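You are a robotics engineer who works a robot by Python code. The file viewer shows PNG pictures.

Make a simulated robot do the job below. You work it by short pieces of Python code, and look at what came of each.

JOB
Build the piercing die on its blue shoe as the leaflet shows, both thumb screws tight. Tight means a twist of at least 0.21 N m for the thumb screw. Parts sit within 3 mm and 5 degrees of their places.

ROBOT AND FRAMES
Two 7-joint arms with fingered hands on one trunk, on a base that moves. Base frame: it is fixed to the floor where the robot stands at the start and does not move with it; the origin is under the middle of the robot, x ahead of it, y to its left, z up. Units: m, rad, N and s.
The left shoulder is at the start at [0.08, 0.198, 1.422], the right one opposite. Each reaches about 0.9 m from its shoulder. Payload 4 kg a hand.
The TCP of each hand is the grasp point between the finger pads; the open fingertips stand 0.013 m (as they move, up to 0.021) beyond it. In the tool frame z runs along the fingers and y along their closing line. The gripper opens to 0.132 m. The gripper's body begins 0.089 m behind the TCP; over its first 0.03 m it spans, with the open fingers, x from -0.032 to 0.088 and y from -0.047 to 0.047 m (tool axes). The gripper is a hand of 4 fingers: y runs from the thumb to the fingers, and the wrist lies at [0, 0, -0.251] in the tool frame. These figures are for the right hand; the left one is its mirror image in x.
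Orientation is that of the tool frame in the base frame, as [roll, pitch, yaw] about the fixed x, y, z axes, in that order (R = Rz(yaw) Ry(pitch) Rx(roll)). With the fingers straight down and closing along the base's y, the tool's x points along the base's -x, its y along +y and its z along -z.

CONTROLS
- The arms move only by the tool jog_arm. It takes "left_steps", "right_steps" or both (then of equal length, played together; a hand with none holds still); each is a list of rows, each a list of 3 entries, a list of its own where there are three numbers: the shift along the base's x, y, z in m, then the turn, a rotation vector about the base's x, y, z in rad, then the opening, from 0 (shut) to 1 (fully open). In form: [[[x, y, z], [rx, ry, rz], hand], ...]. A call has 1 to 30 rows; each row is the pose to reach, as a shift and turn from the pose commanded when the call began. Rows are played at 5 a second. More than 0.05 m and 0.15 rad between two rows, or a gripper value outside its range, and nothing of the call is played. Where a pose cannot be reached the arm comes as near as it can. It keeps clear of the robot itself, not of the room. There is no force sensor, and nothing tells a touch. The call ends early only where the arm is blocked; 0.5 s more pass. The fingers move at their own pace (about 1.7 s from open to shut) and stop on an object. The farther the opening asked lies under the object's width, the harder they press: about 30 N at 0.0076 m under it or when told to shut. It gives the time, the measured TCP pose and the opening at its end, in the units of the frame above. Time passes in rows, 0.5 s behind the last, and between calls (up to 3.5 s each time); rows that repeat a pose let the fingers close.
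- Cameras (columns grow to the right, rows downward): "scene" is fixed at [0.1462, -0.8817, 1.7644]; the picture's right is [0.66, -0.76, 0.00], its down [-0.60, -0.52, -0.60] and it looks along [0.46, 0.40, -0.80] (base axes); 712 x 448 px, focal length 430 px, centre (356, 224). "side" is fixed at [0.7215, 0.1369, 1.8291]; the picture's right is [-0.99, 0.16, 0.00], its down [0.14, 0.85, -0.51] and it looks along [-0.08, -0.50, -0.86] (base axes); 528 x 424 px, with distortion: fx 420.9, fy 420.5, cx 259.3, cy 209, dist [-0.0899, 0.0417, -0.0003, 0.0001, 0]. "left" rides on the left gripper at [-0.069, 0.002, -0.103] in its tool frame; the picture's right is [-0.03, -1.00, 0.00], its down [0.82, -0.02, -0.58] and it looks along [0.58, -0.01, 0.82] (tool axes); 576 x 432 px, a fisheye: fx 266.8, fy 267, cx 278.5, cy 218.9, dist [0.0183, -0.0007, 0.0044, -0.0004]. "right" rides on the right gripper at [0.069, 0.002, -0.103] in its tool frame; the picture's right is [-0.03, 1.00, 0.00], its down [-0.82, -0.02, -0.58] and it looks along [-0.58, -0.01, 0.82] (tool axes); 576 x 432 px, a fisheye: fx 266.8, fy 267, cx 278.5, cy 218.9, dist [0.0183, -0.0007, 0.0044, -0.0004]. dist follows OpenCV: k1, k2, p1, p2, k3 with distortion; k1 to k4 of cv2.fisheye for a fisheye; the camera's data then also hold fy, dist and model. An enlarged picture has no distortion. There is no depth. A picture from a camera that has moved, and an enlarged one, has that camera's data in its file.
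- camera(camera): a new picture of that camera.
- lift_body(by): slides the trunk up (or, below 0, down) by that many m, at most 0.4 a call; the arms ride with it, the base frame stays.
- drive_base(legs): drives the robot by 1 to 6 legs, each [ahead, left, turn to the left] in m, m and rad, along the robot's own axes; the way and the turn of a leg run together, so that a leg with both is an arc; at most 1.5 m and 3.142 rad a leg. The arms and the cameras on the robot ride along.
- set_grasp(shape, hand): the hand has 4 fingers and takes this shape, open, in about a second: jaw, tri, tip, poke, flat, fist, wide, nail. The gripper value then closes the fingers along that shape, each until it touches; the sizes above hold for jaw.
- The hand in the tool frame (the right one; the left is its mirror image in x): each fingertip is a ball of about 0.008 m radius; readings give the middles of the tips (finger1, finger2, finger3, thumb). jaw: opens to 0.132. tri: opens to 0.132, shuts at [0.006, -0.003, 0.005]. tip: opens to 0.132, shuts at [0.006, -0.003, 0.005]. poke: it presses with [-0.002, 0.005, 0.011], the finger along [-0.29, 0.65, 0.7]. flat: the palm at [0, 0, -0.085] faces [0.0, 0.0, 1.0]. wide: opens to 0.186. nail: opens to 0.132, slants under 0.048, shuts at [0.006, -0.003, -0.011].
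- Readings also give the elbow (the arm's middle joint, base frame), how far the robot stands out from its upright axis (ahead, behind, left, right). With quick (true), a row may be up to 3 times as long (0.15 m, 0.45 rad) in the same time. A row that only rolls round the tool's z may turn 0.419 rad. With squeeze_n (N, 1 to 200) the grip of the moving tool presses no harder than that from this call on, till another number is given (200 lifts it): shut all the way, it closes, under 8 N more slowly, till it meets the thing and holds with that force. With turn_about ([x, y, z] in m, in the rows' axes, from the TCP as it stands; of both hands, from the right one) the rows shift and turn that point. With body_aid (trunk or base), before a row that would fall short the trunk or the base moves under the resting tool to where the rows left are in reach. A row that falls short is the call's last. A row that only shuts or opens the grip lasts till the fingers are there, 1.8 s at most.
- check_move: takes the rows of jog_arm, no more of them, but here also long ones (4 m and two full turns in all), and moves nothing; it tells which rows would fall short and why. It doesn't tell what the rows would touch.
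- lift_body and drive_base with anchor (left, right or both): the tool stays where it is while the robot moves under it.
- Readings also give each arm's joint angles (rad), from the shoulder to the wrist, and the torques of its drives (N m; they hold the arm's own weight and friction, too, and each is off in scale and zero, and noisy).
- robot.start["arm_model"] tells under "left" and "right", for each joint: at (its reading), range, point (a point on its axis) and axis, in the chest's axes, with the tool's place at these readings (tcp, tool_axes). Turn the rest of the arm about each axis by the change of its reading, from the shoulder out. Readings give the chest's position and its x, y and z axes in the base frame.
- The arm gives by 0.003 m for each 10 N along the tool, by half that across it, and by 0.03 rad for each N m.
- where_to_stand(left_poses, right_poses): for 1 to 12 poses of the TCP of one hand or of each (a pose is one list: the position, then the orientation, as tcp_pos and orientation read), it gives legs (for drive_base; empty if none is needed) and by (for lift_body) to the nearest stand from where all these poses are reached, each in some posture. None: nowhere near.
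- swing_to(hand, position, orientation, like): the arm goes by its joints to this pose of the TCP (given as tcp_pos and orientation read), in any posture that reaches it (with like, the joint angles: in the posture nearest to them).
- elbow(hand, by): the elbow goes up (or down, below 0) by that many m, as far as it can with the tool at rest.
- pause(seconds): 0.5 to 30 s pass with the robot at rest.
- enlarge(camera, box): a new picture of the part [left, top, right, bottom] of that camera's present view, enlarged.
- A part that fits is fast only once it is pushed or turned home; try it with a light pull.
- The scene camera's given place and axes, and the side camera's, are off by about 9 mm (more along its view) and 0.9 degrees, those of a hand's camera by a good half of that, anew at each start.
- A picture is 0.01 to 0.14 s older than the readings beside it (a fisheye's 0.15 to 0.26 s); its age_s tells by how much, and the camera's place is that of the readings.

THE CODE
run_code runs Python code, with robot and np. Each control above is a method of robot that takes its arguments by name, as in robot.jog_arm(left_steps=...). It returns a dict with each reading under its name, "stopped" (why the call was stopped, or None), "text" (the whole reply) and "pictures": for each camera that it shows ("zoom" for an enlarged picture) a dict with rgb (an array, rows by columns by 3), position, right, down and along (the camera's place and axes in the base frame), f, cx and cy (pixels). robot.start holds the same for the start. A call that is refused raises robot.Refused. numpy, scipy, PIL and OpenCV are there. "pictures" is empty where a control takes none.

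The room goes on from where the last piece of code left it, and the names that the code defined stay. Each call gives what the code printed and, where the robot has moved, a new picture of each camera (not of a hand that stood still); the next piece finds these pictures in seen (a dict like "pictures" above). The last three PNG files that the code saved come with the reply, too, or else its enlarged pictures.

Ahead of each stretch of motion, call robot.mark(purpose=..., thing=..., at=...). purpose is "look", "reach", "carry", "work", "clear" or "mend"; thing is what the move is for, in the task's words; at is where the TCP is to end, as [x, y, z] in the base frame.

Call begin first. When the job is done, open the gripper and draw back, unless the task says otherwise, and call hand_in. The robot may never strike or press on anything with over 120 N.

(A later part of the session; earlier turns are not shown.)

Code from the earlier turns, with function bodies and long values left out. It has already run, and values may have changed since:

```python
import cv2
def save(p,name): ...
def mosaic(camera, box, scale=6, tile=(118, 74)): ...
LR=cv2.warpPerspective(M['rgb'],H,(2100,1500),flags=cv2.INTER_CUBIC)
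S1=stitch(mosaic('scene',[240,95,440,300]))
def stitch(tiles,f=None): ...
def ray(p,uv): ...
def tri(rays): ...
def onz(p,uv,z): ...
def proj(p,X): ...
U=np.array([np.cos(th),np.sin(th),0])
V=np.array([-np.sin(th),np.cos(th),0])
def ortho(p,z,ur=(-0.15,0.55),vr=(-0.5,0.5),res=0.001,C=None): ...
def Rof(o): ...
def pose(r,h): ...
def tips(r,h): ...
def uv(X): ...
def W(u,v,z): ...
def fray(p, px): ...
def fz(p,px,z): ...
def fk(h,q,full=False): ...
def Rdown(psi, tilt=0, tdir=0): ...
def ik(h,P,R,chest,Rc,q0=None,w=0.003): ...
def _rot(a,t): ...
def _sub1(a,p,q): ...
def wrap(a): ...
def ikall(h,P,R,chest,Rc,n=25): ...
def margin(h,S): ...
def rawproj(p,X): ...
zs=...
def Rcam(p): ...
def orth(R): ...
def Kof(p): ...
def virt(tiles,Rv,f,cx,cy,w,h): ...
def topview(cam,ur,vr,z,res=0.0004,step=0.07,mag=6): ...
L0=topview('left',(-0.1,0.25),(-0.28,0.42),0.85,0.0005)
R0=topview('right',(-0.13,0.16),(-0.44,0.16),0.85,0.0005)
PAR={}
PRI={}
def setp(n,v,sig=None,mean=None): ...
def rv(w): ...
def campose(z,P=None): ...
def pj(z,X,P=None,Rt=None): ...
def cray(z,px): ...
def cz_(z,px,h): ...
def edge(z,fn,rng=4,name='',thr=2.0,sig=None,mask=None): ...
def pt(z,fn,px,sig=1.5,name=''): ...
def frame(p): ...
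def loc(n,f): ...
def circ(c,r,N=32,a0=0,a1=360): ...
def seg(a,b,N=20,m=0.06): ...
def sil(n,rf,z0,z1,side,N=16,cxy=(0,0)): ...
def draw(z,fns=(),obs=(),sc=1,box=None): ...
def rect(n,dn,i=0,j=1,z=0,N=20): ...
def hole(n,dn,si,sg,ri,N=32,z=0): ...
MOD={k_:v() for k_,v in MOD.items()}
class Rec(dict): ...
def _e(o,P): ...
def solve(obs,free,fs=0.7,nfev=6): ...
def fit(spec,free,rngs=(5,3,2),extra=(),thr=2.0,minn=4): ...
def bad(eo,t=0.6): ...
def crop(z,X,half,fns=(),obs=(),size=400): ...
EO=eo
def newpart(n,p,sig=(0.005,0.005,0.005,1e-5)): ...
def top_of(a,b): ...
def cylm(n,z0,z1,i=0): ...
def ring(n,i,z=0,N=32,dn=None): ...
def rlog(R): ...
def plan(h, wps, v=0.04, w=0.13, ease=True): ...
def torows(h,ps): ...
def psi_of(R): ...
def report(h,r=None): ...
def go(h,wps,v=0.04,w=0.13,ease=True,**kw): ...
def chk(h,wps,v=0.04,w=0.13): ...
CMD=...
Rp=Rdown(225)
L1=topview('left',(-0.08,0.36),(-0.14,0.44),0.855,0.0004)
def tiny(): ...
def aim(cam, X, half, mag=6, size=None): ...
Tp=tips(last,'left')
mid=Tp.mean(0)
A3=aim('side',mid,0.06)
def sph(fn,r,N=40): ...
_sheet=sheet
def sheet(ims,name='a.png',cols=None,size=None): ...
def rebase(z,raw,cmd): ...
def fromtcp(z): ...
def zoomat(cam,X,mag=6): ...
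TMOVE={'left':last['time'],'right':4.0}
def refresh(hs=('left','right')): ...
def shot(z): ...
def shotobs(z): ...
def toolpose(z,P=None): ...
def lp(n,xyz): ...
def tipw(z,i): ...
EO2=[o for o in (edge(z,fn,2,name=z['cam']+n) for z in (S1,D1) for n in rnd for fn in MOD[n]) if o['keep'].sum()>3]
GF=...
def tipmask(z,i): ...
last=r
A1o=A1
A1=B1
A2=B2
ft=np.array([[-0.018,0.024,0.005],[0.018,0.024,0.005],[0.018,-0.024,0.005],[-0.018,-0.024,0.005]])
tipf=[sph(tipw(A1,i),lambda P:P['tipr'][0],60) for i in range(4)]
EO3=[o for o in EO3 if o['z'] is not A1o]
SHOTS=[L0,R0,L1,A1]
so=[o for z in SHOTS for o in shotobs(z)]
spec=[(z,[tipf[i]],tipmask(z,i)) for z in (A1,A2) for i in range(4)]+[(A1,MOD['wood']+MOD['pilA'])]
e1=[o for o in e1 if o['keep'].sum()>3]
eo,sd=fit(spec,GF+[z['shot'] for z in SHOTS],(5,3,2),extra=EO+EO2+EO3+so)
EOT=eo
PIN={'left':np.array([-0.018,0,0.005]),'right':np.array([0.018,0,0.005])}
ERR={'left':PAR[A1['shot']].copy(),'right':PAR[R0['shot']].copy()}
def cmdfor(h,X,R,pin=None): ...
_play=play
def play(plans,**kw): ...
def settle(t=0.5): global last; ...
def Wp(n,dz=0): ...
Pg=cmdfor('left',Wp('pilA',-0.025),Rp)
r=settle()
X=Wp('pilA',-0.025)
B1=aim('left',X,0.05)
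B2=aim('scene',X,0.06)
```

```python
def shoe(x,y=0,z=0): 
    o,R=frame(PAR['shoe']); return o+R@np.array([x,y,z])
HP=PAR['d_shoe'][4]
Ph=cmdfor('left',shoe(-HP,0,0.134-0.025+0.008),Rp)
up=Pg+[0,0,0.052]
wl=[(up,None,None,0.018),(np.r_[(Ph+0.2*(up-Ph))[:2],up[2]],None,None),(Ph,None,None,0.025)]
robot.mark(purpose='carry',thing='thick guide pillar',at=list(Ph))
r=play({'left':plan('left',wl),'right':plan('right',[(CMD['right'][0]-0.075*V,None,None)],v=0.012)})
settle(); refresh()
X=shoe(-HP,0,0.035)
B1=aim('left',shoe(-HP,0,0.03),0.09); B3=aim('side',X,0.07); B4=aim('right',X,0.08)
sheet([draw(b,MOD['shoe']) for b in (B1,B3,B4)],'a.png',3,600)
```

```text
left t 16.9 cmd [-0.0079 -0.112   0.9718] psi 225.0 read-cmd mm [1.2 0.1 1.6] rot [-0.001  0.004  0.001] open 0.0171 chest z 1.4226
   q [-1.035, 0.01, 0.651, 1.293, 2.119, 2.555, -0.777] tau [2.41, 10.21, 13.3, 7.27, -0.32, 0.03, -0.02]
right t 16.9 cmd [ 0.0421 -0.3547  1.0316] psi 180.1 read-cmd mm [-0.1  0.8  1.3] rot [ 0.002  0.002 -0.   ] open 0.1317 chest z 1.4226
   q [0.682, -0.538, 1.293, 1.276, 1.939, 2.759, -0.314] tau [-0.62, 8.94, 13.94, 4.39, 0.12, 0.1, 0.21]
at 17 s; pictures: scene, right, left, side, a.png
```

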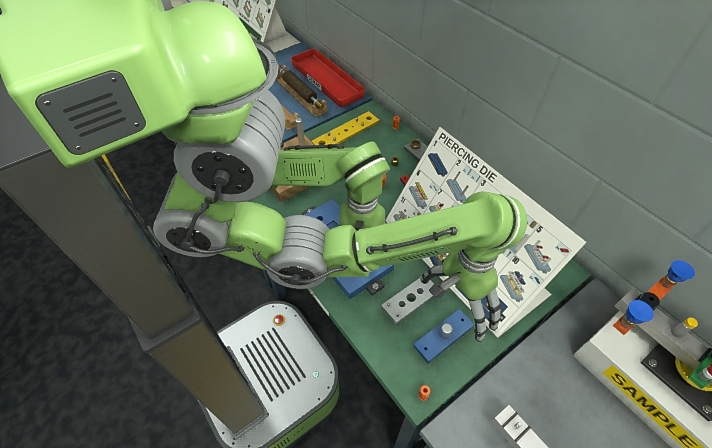

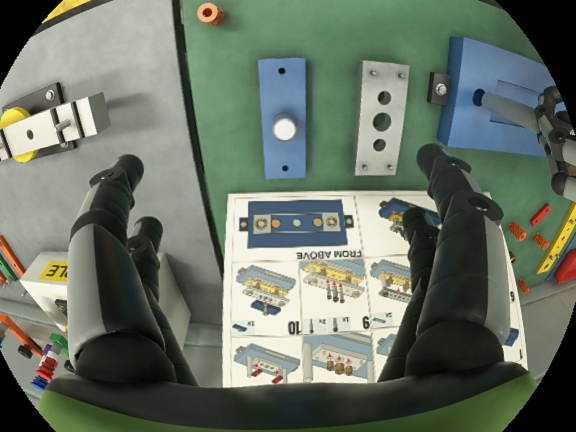

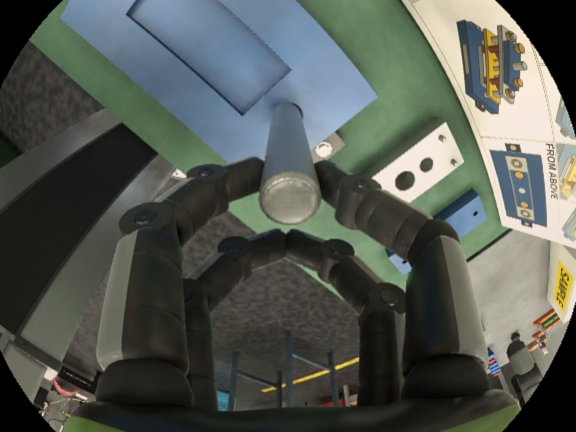

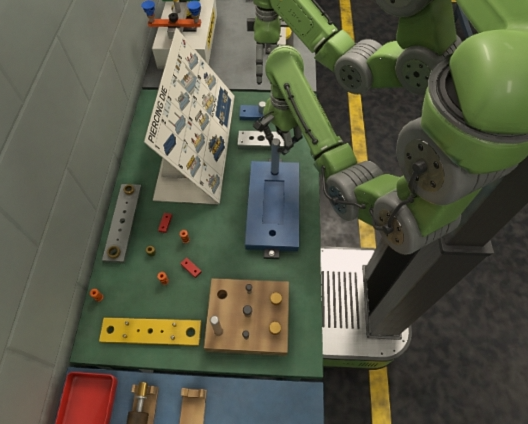

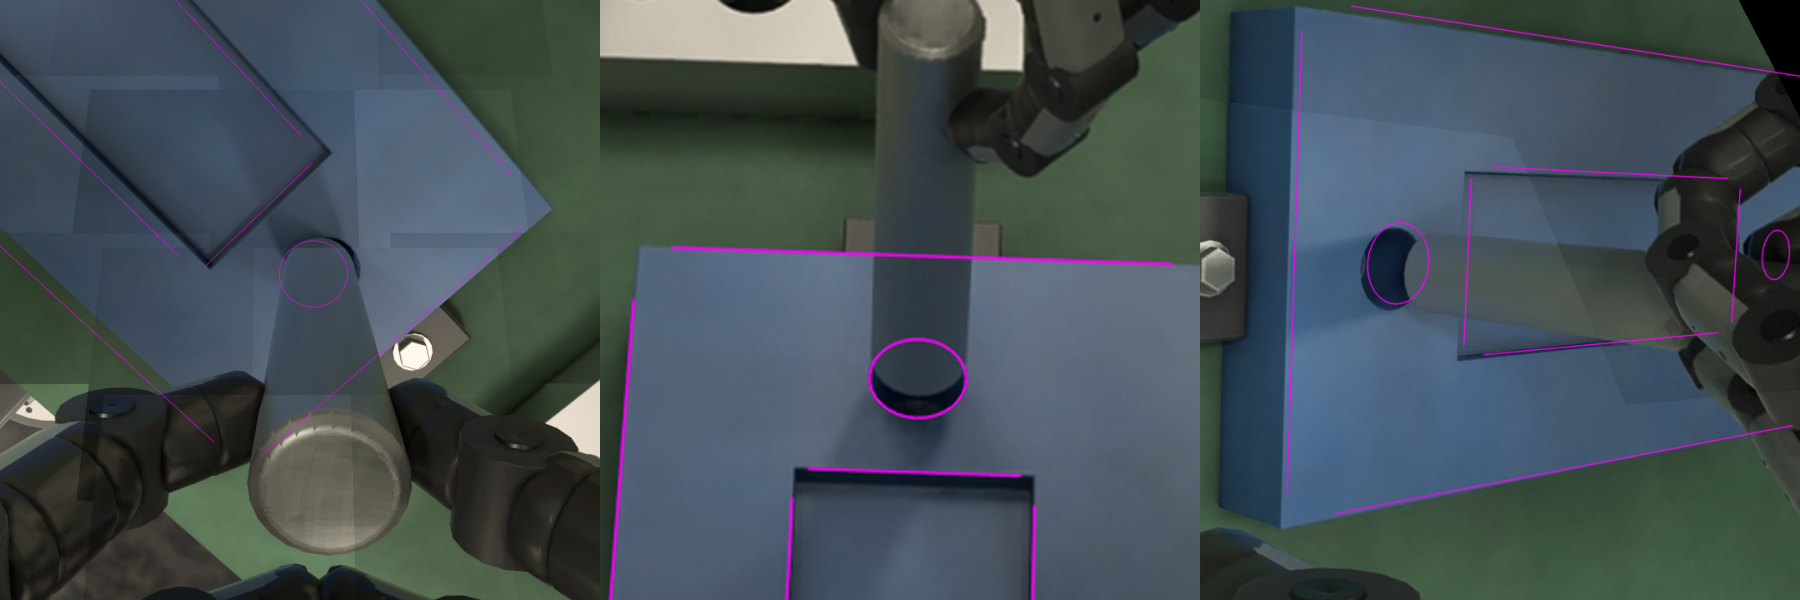

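```python
src4=r'''
def coarse(z,fns,rng=30,cap=6,mask=None):
    R,t=campose(z)
    if '_f' not in z: z['_f']=cv2.GaussianBlur(np.sqrt(z['rgb'].astype(np.float32)*255),(0,0),0.8)
    g=cv2.GaussianBlur(z['_f'],(0,0),1.5); gx=cv2.Sobel(g,cv2.CV_32F,1,0)/8; gy=cv2.Sobel(g,cv2.CV_32F,0,1)/8
    h,w=gx.shape[:2]; S=np.zeros((2*rng+1,2*rng+1)); pad=lambda a:np.pad(a,((rng,rng),(rng,rng),(0,0))); gx,gy=pad(gx),pad(gy); Xs=[]
    for fn in fns:
        X=fn(PAR,t); q=pj(z,X); tg=np.gradient(q,axis=0); n=np.stack([-tg[:,1],tg[:,0]],1); n/=np.linalg.norm(n,axis=1)[:,None]+1e-9
        ok=(((X-t)@R)[:,2]>0.01)&(q[:,0]>0)&(q[:,1]>0)&(q[:,0]<w-1)&(q[:,1]<h-1)
        if mask is not None: ok&=mask(q,X)
        if not ok.any(): continue
        A=0
        for (x,y),m in zip(np.round(q[ok]).astype(int),n[ok]):
            A=A+np.minimum(cap,np.linalg.norm(gx[y:y+2*rng+1,x:x+2*rng+1]*m[0]+gy[y:y+2*rng+1,x:x+2*rng+1]*m[1],axis=2))
        S+=A; Xs.append(X[ok])
    j=np.unravel_index(S.argmax(),S.shape); return np.array([j[1]-rng,j[0]-rng]),np.vstack(Xs)
def locate(z,fns,mask=None,rng=30,rngs=(7,4,2,2)):
    s=shot(z); PAR[s]=ERR[z['cam']].copy(); PRI[s]=(PAR[s].copy(),np.array([0.003]*3+[0.0015]*3))
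    d,X=coarse(z,fns,rng,mask=mask); Xm=X.mean(0)
    solve([pt(z,lambda P,c:Xm,pj(z,Xm)+d,0.5)],[s])
    eo,sd=fit([(z,fns,mask)],[s],rngs); e=np.concatenate([o['e'] for o in eo])
    print('locate',s,np.round(PAR[s]*1000,1),'sd',np.round(sd[s]*1000,1),'n',len(e),'med %.2f'%np.median(np.abs(e)),'coarse',d)
    return eo
def notnear(A,B,r,z):
    # mask: drop samples hidden behind the capsule A-B of radius r
    def m(q,X):
        c=campose(z)[1]; d=X-c; L=np.linalg.norm(d,axis=1); d=d/L[:,None]; ok=np.ones(len(X),bool)
        for S in seg(A,B,25,0):
            t=d@(S-c); ok&=~((np.linalg.norm(c+d*t[:,None]-S,axis=1)<r)&(t<L+r))
        return ok
    return m
def both(*ms):
    return lambda q,X:np.all([m(q,X) for m in ms if m is not None],0)
def handmask(h,z,r=0.0125):
    p,R,_=CMD[h]; p=p+ERR[h][3:]; ms=[]
    for f in np.array(last[h+'_fingertips']):
        sy=np.sign(f[1]); k1=f+[0,sy*0.016,-0.014]; k2=np.array([f[0],sy*(0.04+0.25*abs(f[1])),-0.042]); k3=np.array([f[0],sy*0.036,-0.09])
        if abs(f[1])>0.05: k1=f+[0,sy*0.002,-0.02]; k2=np.array([f[0],sy*0.06,-0.045])
        for a,b in((f,k1),(k1,k2),(k2,k3)): ms.append(notnear(p+R@a,p+R@b,r,z))
    if z['cam']!=h: ms.append(notnear(p+R@[0,0,-0.12],p+R@[0,0,-0.26],0.055,z))
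    return both(*ms)
def sile(n,rf,z0,z1,side,N=16,cxy=(0,0)):
    def fn(P,c): return sil(n,rf,z0(P) if callable(z0) else z0,z1(P) if callable(z1) else z1,side,N,cxy)(P,c)
    return fn
def arc(n,rf,zf,near=True,span=75,N=24,cxy=(0,0)):
    def fn(P,c):
        o,R=frame(P[n]); cl=R.T@(c-o); a=np.degrees(np.arctan2(cl[1]-cxy[1],cl[0]-cxy[0]))+(0 if near else 180)
        return o+circ([cxy[0],cxy[1],zf(P) if callable(zf) else zf],rf(P) if callable(rf) else rf,N,a-span,a+span)@R.T
    return fn
'''
open('fit3.py','w').write(src4); exec(src4)
pinw=CMD['left'][0]+Rp@PIN['left']
def msk(z): return both(notnear(pinw+[0,0,0.025],pinw-[0,0,0.108],0.016,z),handmask('left',z))
B1b=aim('left',shoe(-0.03,0,0),0.12,mag=4)
eB1=locate(B1b,MOD['shoe'],msk(B1b)); eB4=locate(B4,MOD['shoe'],msk(B4))
ERR['left']=PAR[B1['shot']].copy(); ERR['right']=PAR[B4['shot']].copy()
p,R=toolpose(B1); pinw=p+R@PIN['left']
# held pillar: origin at the lower end
setp('hp',list(uv(pinw-[0,0,0.106]))+[0,0,0],[0.003,0.003,0.005,1e-5,0.03,0.03]); setp('d_hp',[PAR['d_pilA'][0],PAR['d_pilA'][1],0.131,0.002],[0.0001,0.0002,0.005,1e-5])
def pilmodel():
    r0=lambda P:P['d_hp'][0]
    return [sile('hp',r0,0.004,0.085,s,30) for s in(1,-1)]+[arc('hp',r0,0.002,True,70)],[loc('hp',lambda P:circ([0,0,P['d_hp'][2]],P['d_hp'][1],40))]
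mb,mt=pilmodel()
eo,sd=fit([(B1,mb+mt),(B3,mb+mt),(B4,mb,handmask('left',B4))],['hp','d_hp'],(14,8,4,2,2))
print(PAR['hp'],sd['hp'],PAR['d_hp'],bad(eo)); print('end - hole mm',(PAR['hp'][:3]-uv(shoe(-HP)))*1000)
sheet([crop(b,shoe(-HP,0,0.04),0.06,MOD['shoe']+mb+mt,eo,600) for b in (B1,B3,B4)],'a.png',3,600)
```

```text
locate ('left', 16.9) [ 0.2  2.   0.1 -3.   3.   2.4] sd [0.9 1.8 0.5 0.3 0.1 0.1] n 148 med 0.33 coarse [18  5]
locate ('right', 16.9) [ 4.8 -0.7 -4.4 -2.8  0.3  0.8] sd [1.7 1.8 0.8 0.5 0.3 0.6] n 72 med 0.20 coarse [-1  5]
[ 0.0034 -0.097   0.8634 -0.     -0.0218 -0.0031] [0.     0.     0.0001 0.     0.0011 0.0009] [0.0112 0.0092 0.1339 0.002 ] [('left0', 0.9), ('left3', 0.7), ('side3', 1.6), ('right0', 1.1), ('right1', 0.7)]
end - hole mm [-0.18    3.5618 11.4519]
at 17 s; pictures: a.png
```

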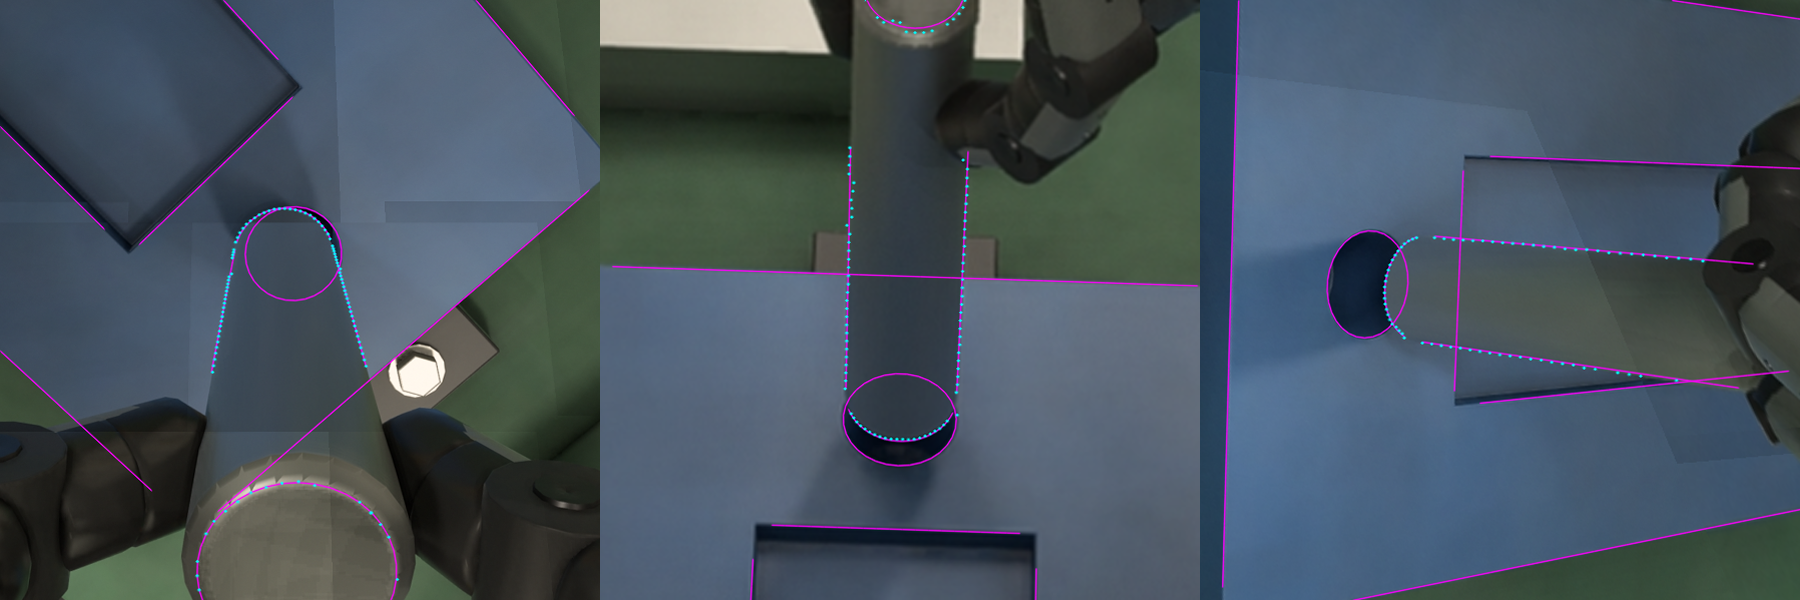

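```python
def intool(n,z,pts):
    p,R=toolpose(z); o,Rn=frame(PAR[n]); return (o+np.array(pts,float)@Rn.T-p)@R
print(intool('hp',B1,[[0,0,0],[0,0,0.106],[0,0,PAR['d_hp'][2]]]))
setp('ft0',last['left_fingertips'][0],[0.0003,0.001,0.001]); setp('ft3',last['left_fingertips'][3],[0.0003,0.001,0.001])
tf=[sph(tipw(B1,i),0.0079,60) for i in (0,3)]
B3b=aim('side',pinw,0.05); B1c=aim('left',pinw,0.04)
sheet([draw(B1c,tf+mb+mt,sc=0.6),draw(B3b,tf+mb+mt,sc=2.5),crop(B4,pinw,0.05,tf+mb+mt,size=600)],'a.png',3,600)
```

```text
[[-0.0197 -0.0016  0.1108]
 [-0.0209  0.0004  0.0048]
 [-0.0212  0.0009 -0.0231]]
at 17 s; pictures: a.png
```

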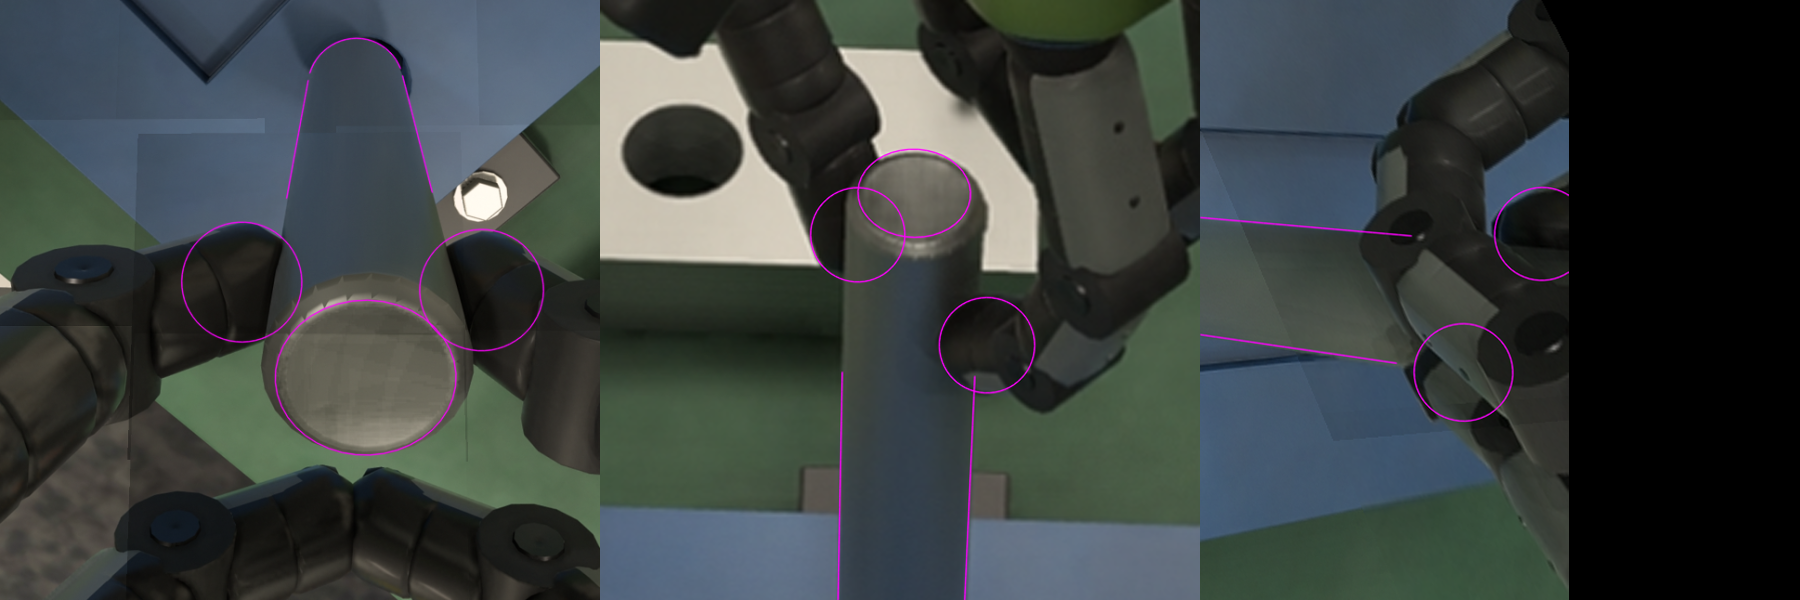

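```python
GE=EO+EO2+EO3+[o for o in EOT if o['fn'] not in tipf]
# keep the fingertip evidence under its own names
for i in range(4): setp('ga%d'%i,ft[i],[0.0002,0.0005,0.0004])
_zA=A1
def _tw(i):
    def f(P):
        p,R=toolpose(_zA,P); return p+R@P['ga%d'%i]
    return f
for o in EOT:
    if o['fn'] in tipf: o=dict(o); o['fn']=sph(_tw(tipf.index(o['fn'])),lambda P:P['tipr'][0],60); GE.append(o)
GF=[n for n in GF if not n.startswith('ft')]+['ga%d'%i for i in range(4)]
def gba(new_eo=(),new_shots=(),show=True):
    global GE,SHOTS
    GE=GE+list(new_eo); SHOTS=SHOTS+[z for z in new_shots if z['shot'] not in [s['shot'] for s in SHOTS]]
    so=[o for z in SHOTS for o in shotobs(z)]; sd=solve(GE+so,GF+[z['shot'] for z in SHOTS])
    if show:
        for n in ['cal_left','cal_right','off_left','off_right']+[z['shot'] for z in SHOTS]: print(n,np.round(PAR[n]*1000,1))
        print(PAR['shoe'],PAR['d_shoe'])
eB4+=locate(B4b:=topview('right',(-0.08,0.13),(-0.42,-0.18),0.845,0.0003),MOD['die']+MOD['top'])
gba(eB1+eB4,[B1,B4]); HP=PAR['d_shoe'][4]
eo,sd=fit([(B1,mb),(B3,mb),(B4,mb,handmask('left',B4))],['hp','d_hp'],(6,4,2,2))
print(PAR['hp'],sd['hp'],PAR['d_hp'],bad(eo)); print('end - hole mm',(PAR['hp'][:3]-uv(shoe(-HP)))*1000); print(intool('hp',B1,[[0,0,0],[0,0,0.106]])); tiny()
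```

```text
locate ('right', 16.9) [ 3.5 -0.4 -4.1 -2.6  0.9  0.9] sd [1.4 1.7 0.6 0.3 0.3 0.2] n 317 med 0.19 coarse [ 1 -1]
cal_left [-3.6  1.3 -8.   0.9  4.4  2.5]
cal_right [-12.2  -0.6   7.2  -5.5  -0.7   1.4]
off_left [-0.   1.3  1.3 -0.6 -0.6  1.7]
off_right [ 1.2 -1.2 -1.3 -0.8  0.2  1.4]
('left', 4.0) [ 1.1  1.4 -0.4  0.  -0.5  0.7]
('right', 4.0) [ 0.8 -2.6 -0.8 -0.2  0.3  1.5]
('left', 7.1) [-1.2 -1.4  2.6  0.1 -1.7  1.8]
('left', 8.8) [-0.2  0.9  2.1 -1.4 -1.   2.1]
('left', 16.9) [ 0.   4.8  1.5 -1.3  0.7  2.3]
('right', 16.9) [ 2.3 -0.4 -2.5 -1.4  0.1  1.3]
[ 0.0044 -0.0049  0.8514  1.5799] [0.2685 0.139  0.1405 0.057  0.0975 0.0097 0.0116]
[ 0.005  -0.0987  0.8631 -0.     -0.0041 -0.0012] [0.     0.     0.0001 0.     0.0024 0.0012] [0.0113 0.0089 0.131  0.002 ] []
end - hole mm [-0.2181  3.7407 11.7425]
[[-0.0198 -0.0013  0.1109]
 [-0.0196 -0.0006  0.0049]]
at 17 s; pictures: t.png
```

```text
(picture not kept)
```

```python
def move_part(n,h,d,rot=None):
    PAR[n][:3]+=d
    if n in PRI: PRI[n]=(PAR[n].copy(),PRI[n][1])
def dvec(d): return d[0]*U+d[1]*V+np.array([0,0,d[2]])
ERR['left']=PAR[B1['shot']].copy(); ERR['right']=PAR[B4['shot']].copy()
d=uv(shoe(-HP,0,0.003))-PAR['hp'][:3]
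robot.mark(purpose='carry',thing='thick guide pillar',at=list(CMD['left'][0]+dvec(d)))
go('left',[(CMD['left'][0]+dvec(d),None,None)],v=0.005); move_part('hp','left',d)
def meas_pillar(x,rng=(6,4,2,2)):
    global B1,B3,B4,pinw
    settle(); refresh(['left']); pinw=CMD['left'][0]+CMD['left'][1]@PIN['left']
    B1=aim('left',shoe(x*0.8,0,0.02),0.10,mag=5); B3=aim('side',shoe(x,0,0.035),0.07); B4=aim('right',shoe(x,0,0.03),0.08)
    e=locate(B1,MOD['shoe'],msk(B1)); ERR['left']=PAR[B1['shot']].copy()
    eo,sd=fit([(B1,mb,handmask('left',B1,0.009)),(B3,mb,handmask('left',B3,0.009)),(B4,mb,handmask('left',B4))],['hp'],rng)
    print(PAR['hp'],sd['hp'],bad(eo)); print('end - hole mm',(PAR['hp'][:3]-uv(shoe(x)))*1000)
    sheet([crop(b,shoe(x,0,0.015),0.035,MOD['shoe']+mb,eo,400) for b in (B1,B3,B4)],'a.png',3,400); return e
e_=meas_pillar(-HP)
```

```text
left t 18.3 cmd [-0.0076 -0.1158  0.963 ] psi 225.0 read-cmd mm [ 2.2 -0.   0.7] rot [0.001 0.005 0.001] open 0.0171 chest z 1.4226
   q [-1.038, 0.035, 0.607, 1.29, 2.155, 2.508, -0.738] tau [1.87, 10.88, 13.12, 6.86, -0.34, 0.08, 0.03]
locate ('left', 18.3) [ 1.4  5.6 -0.2 -1.3  0.6  2.2] sd [1.7 2.  0.6 0.2 0.2 0.1] n 77 med 0.29 coarse [-1 -1]
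[ 0.0053 -0.1025  0.8541 -0.     -0.0151 -0.0017] [0.     0.     0.0001 0.     0.0014 0.0012] [('right0', 0.6), ('right1', 1.1)]
end - hole mm [ 0.0563 -0.0527  2.7813]
at 19 s; pictures: scene, left, side, a.png
```

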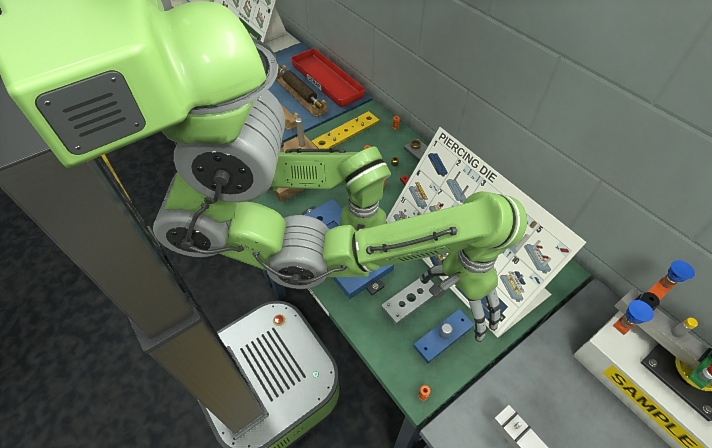

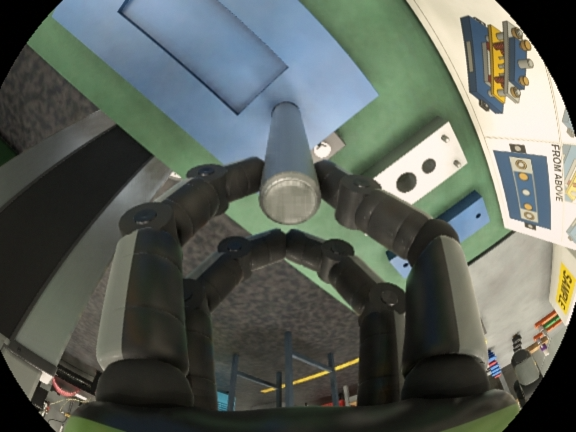

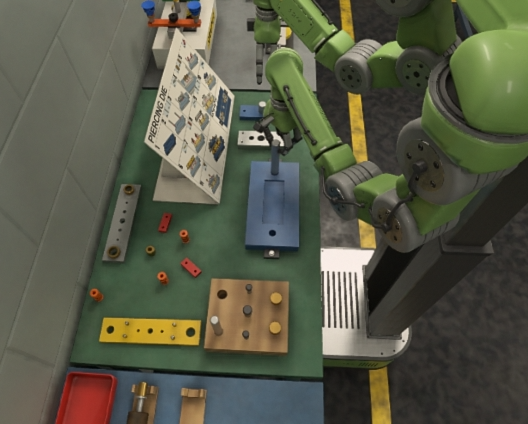

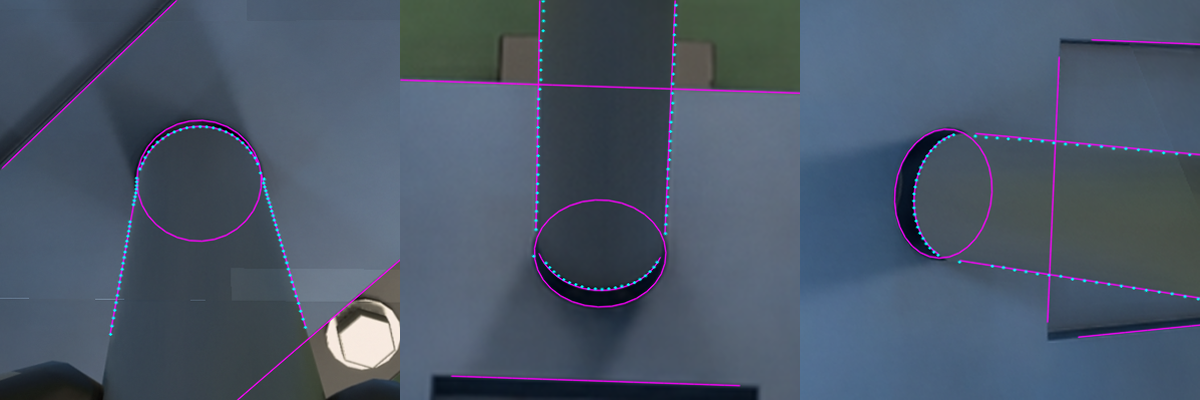

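```python
def dz(h,d): return CMD[h][0]+np.array([0,0,d])
def fkz(h,r=None):
    r=r or last; p,R=fk(h,r[h+'_joint angles']); return p
robot.mark(purpose='work',thing='thick guide pillar',at=list(dz('left',-0.027)))
z0=fkz('left'); top0=PAR['hp'].copy()
go('left',[(dz('left',-0.027),None,None)],v=0.005); print('fk dz',fkz('left')-z0,last['left_fingertips'])
settle(); refresh(['left'])
def seat_view(x,h=0.10):
    global B1,B3
    B1=aim('left',shoe(x*0.8,0,0.02),0.10,mag=5); B3=aim('side',shoe(x,0,0.06),0.07)
pinw=CMD['left'][0]+CMD['left'][1]@PIN['left']; seat_view(-HP); locate(B1,MOD['shoe'],msk(B1))
move_part('hp','left',np.array([0,0,-0.027]))
sheet([draw(b,MOD['shoe']+mb+mt) for b in (B1,B3)],'a.png',2,600)
```

```text
left t 20.5 cmd [-0.0076 -0.1158  0.936 ] psi 225.0 read-cmd mm [ 1.9 -0.1  1.1] rot [0.001 0.005 0.001] open 0.0172 chest z 1.4226
   q [-1.038, 0.063, 0.513, 1.293, 2.248, 2.384, -0.646] tau [2.06, 10.44, 13.13, 7.47, -0.26, -0.09, 0.02]
fk dz [-0.0001 -0.0009 -0.0276] [[-0.0178, 0.0163, 0.0044], [0.0175, 0.0051, 0.0001], [0.0178, -0.0054, -0.0002], [-0.0184, -0.0153, 0.0045]]
locate ('left', 20.5) [ 2.   5.6 -0.5 -0.9  0.1  1.8] sd [1.5 1.8 0.5 0.2 0.1 0.1] n 75 med 0.33 coarse [-4  2]
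at 21 s; pictures: scene, left, side, a.png
```

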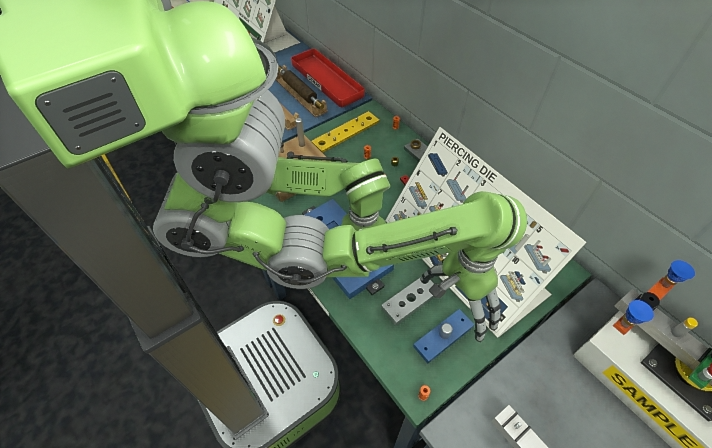

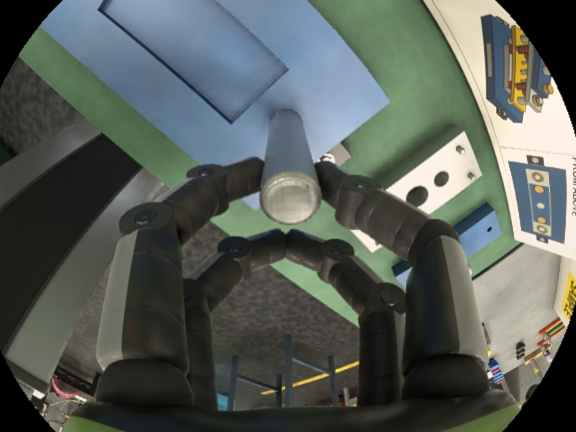

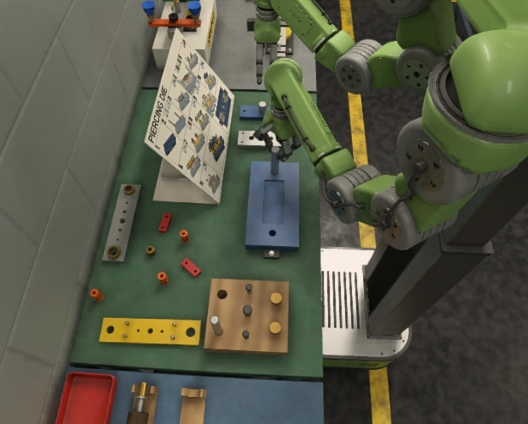

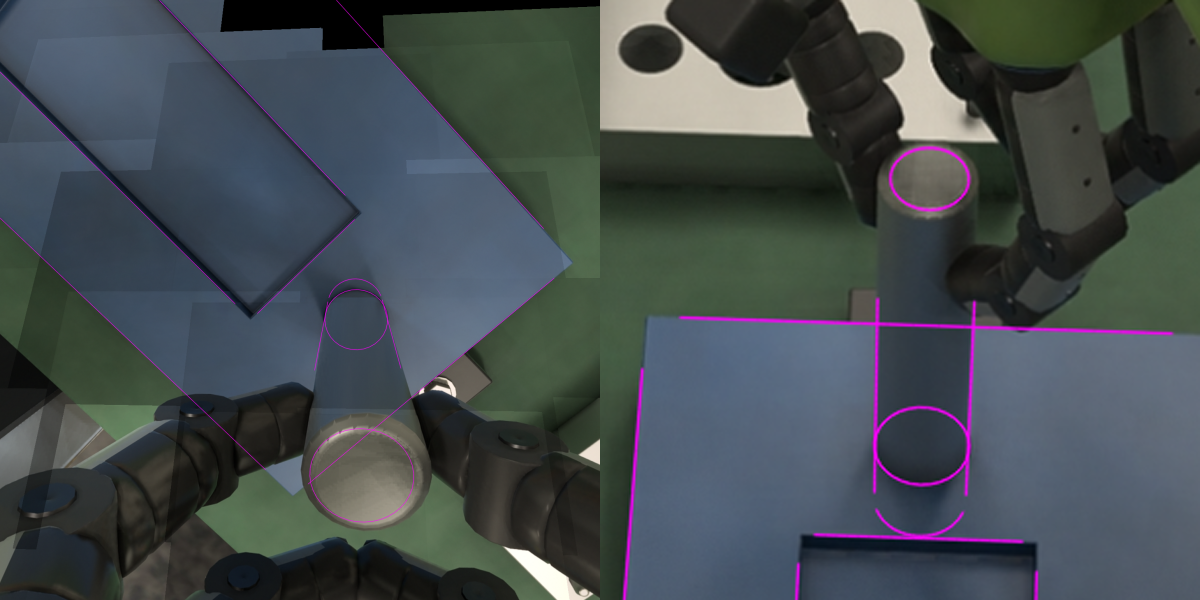

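```python
z0=fkz('left')
go('left',[(dz('left',-0.008),None,None)],v=0.003); print('fk dz',fkz('left')-z0,last['left_fingertips'])
settle(); refresh(['left'])
pinw=CMD['left'][0]+CMD['left'][1]@PIN['left']; seat_view(-HP); locate(B1,MOD['shoe'],msk(B1))
setp('pA',list(uv(shoe(-HP)))[:2]+[PAR['hp'][2]+0.131,0,0,0],[0.0005,0.0005,0.005,1e-5,1e-5,1e-5]); setp('d_pA',[0.0113,0.0093],[0.0001,0.0003])
MOD['pA']=cylm('pA',-0.09,-0.04)+[ring('pA',1)]
eo,sd=fit([(B3,MOD['pA'])],['pA','d_pA'],(6,3,2)); print(PAR['pA'],PAR['d_pA'],'top over shoe',PAR['pA'][2]-PAR['shoe'][2])
sheet([draw(B1,MOD['shoe']+MOD['pA']),draw(B3,MOD['pA'],eo,2)],'a.png',2,500)
```

```text
left t 22.1 cmd [-0.0076 -0.1158  0.928 ] psi 225.0 read-cmd mm [ 1.3 -0.8  5.9] rot [-0.002 -0.002 -0.   ] open 0.0181 chest z 1.4222
   q [-1.042, 0.072, 0.499, 1.288, 2.257, 2.361, -0.628] tau [2.04, 6.68, 7.62, 3.38, -0.26, -0.11, -0.01]
fk dz [ 0.0006 -0.0017 -0.0035] [[-0.0178, 0.0163, 0.0044], [0.0175, 0.0051, 0.0001], [0.0178, -0.0054, -0.0002], [-0.0184, -0.0153, 0.0045]]
locate ('left', 22.1) [ 0.9  0.1  3.  -0.7 -1.4  7.6] sd [1.5 1.9 0.8 0.2 0.1 0.1] n 68 med 0.14 coarse [ -4 -16]
[ 0.0053 -0.1024  0.9575  0.     -0.     -0.    ] [0.0113 0.0094] top over shoe 0.10618298667878656
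at 23 s; pictures: scene, side, a.png
```

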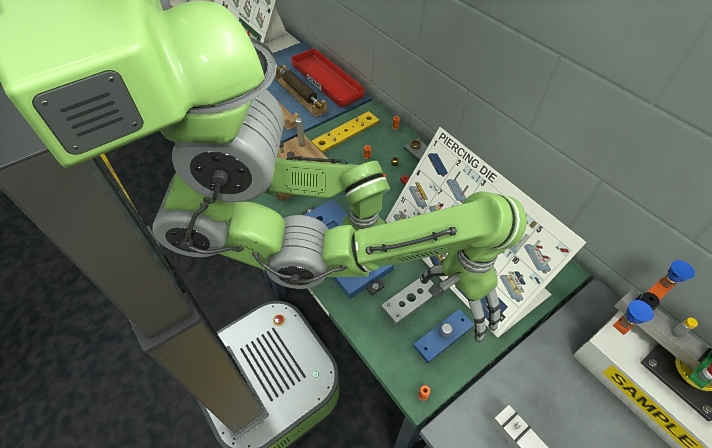

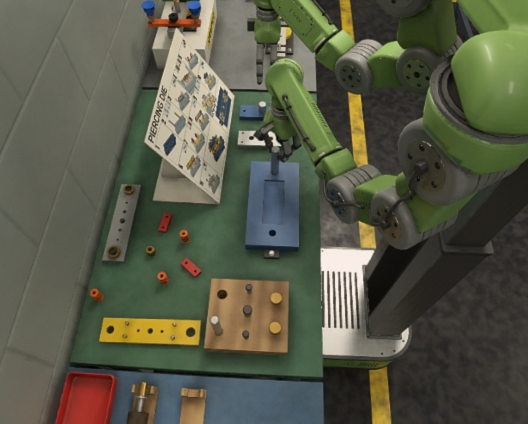

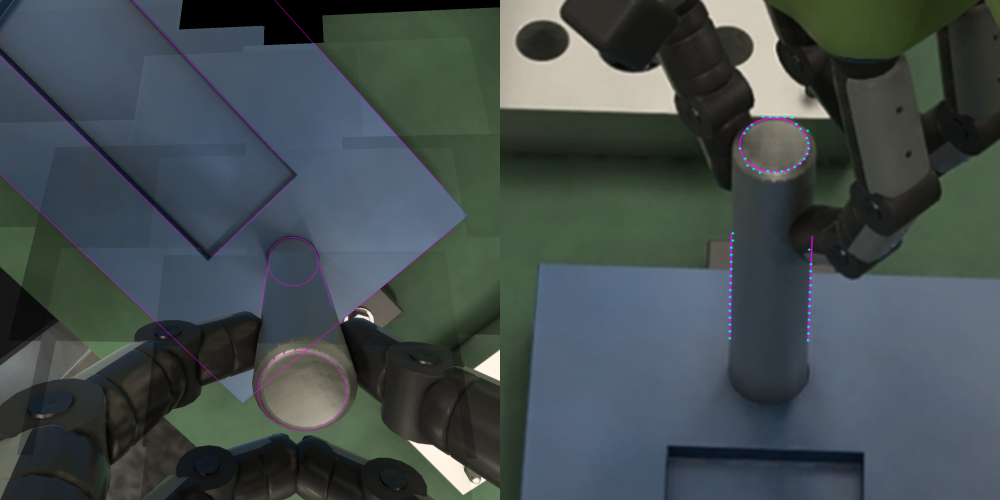

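```python
print(PAR['pilA'])
z0=fkz('left')
go('left',[(dz('left',0.010),None,None)],v=0.004); print('fk dz',fkz('left')-z0)
settle(); refresh(['left'])
pinw=CMD['left'][0]+CMD['left'][1]@PIN['left']; seat_view(-HP); locate(B1,MOD['shoe'],msk(B1))
PRI['d_pA']=(PAR['d_pA'].copy(),np.array([1e-5,1e-5]))
eo,sd=fit([(B3,MOD['pA'])],['pA'],(8,3,2)); print(PAR['pA'],'top over shoe',PAR['pA'][2]-PAR['shoe'][2]); tiny()
```

```text
[0.1163 0.2697 0.9592 0.    ]
left t 23.6 cmd [-0.0076 -0.1158  0.938 ] psi 225.0 read-cmd mm [ 2.3 -0.8  0.8] rot [0.002 0.006 0.001] open 0.018 chest z 1.4231
   q [-1.038, 0.061, 0.518, 1.293, 2.241, 2.389, -0.649] tau [2.02, 10.62, 13.08, 7.29, -0.29, 0.05, -0.03]
fk dz [-0.      0.0022  0.0048]
locate ('left', 23.6) [ 2.7  5.5 -0.  -1.2 -0.6  1.4] sd [1.5 1.8 0.6 0.2 0.1 0.1] n 75 med 0.24 coarse [-7 -2]
[ 0.0053 -0.1024  0.9596  0.     -0.     -0.    ] top over shoe 0.10829407905465915
at 24 s; pictures: scene, left, side, t.png
```

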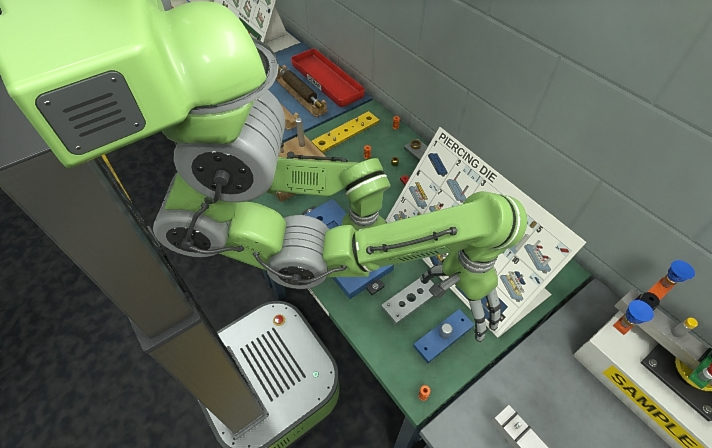

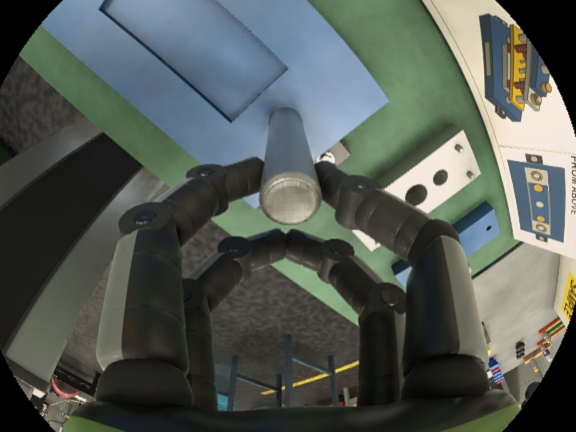

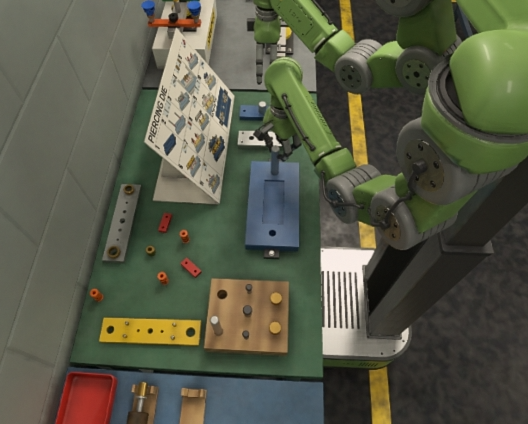

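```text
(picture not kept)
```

```python
a=cv2.resize(LR[260:580,845:1240],None,fx=2.4,fy=2.4,interpolation=cv2.INTER_CUBIC); b=cv2.resize(LR[1060:1470,570:1110],None,fx=1.75,fy=1.75,interpolation=cv2.INTER_CUBIC)
_sheet([a,b],'a.png',2); print(a.shape,b.shape)
```

```text
(768, 948, 3) (718, 945, 3)
at 24 s; pictures: a.png
```

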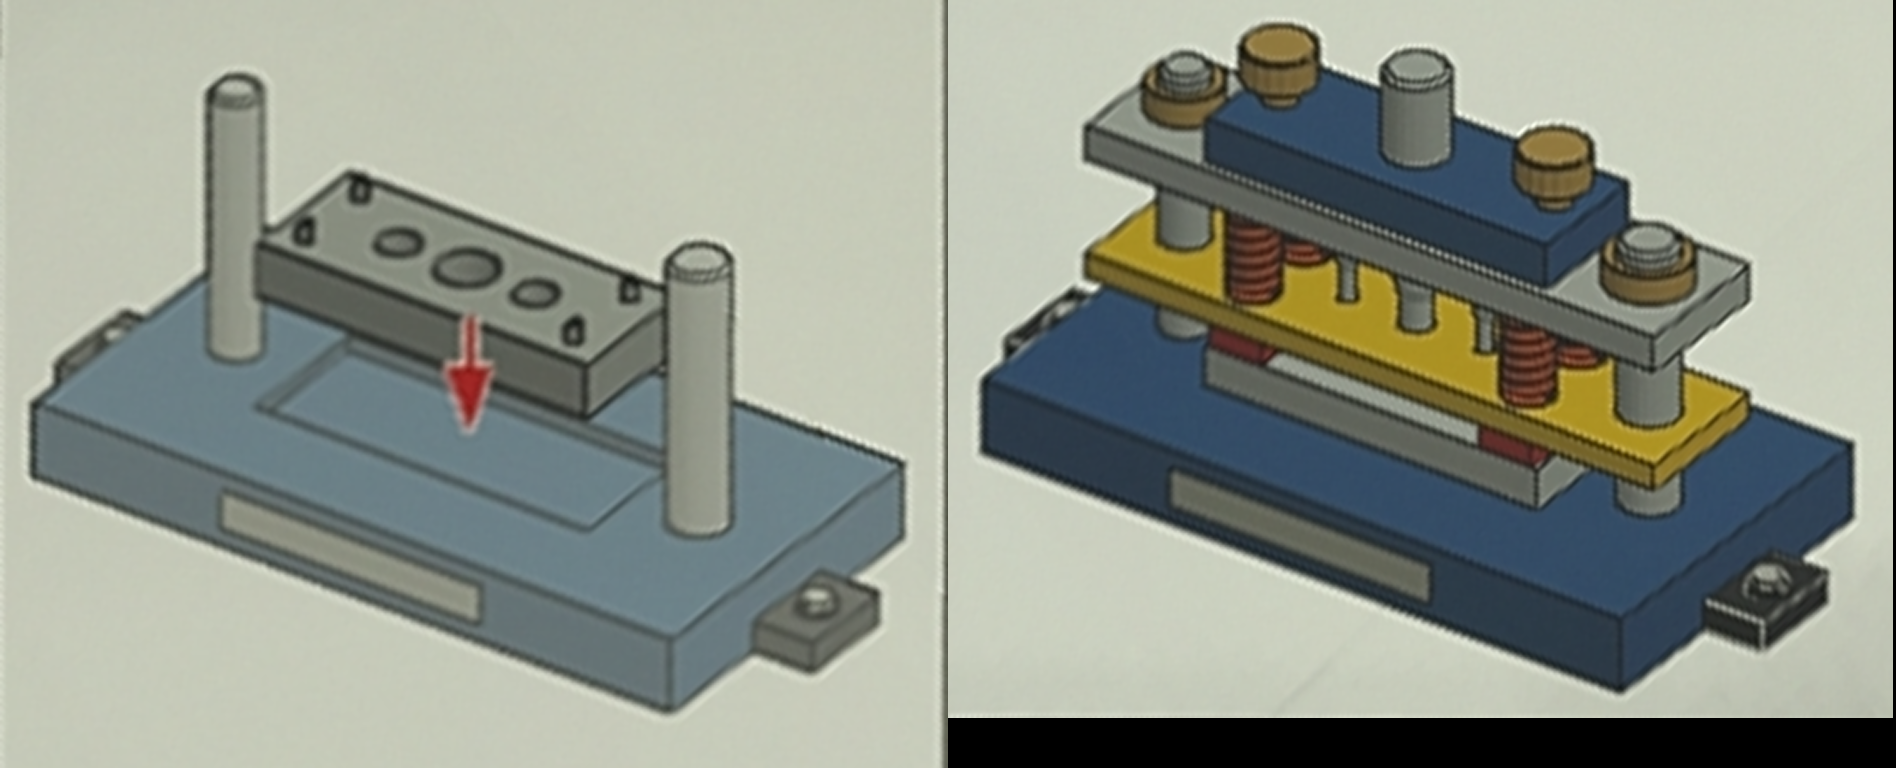

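```python
def enh(im,g=0.45,lo=None):
    x=im.astype(float); x=(x/np.percentile(x,99))**g; return (np.clip(x,0,1)*255).astype(np.uint8)
a=enh(zs[0]['rgb'][200:345,248:393]); b=enh(zs[2]['rgb'][255:400,100:245]); 
c=enh(crop(S1,shoe(-HP),0.018,size=500)); 
sheet([a,b,c],'a.png',3,500)
def rings(x,r): return [circ(shoe(x,0,-d),r,40) for d in (0,0.02,0.025,0.03)]
sheet([enh(crop(L0,shoe(HP),0.018,rings(HP,0.0097),size=500)),enh(crop(R0,shoe(-HP),0.018,rings(-HP,0.0116),size=500)),enh(crop(S1,shoe(-HP),0.018,rings(-HP,0.0116),size=500))],'b.png',3,500)
```

```text
at 24 s; pictures: a.png, b.png
```

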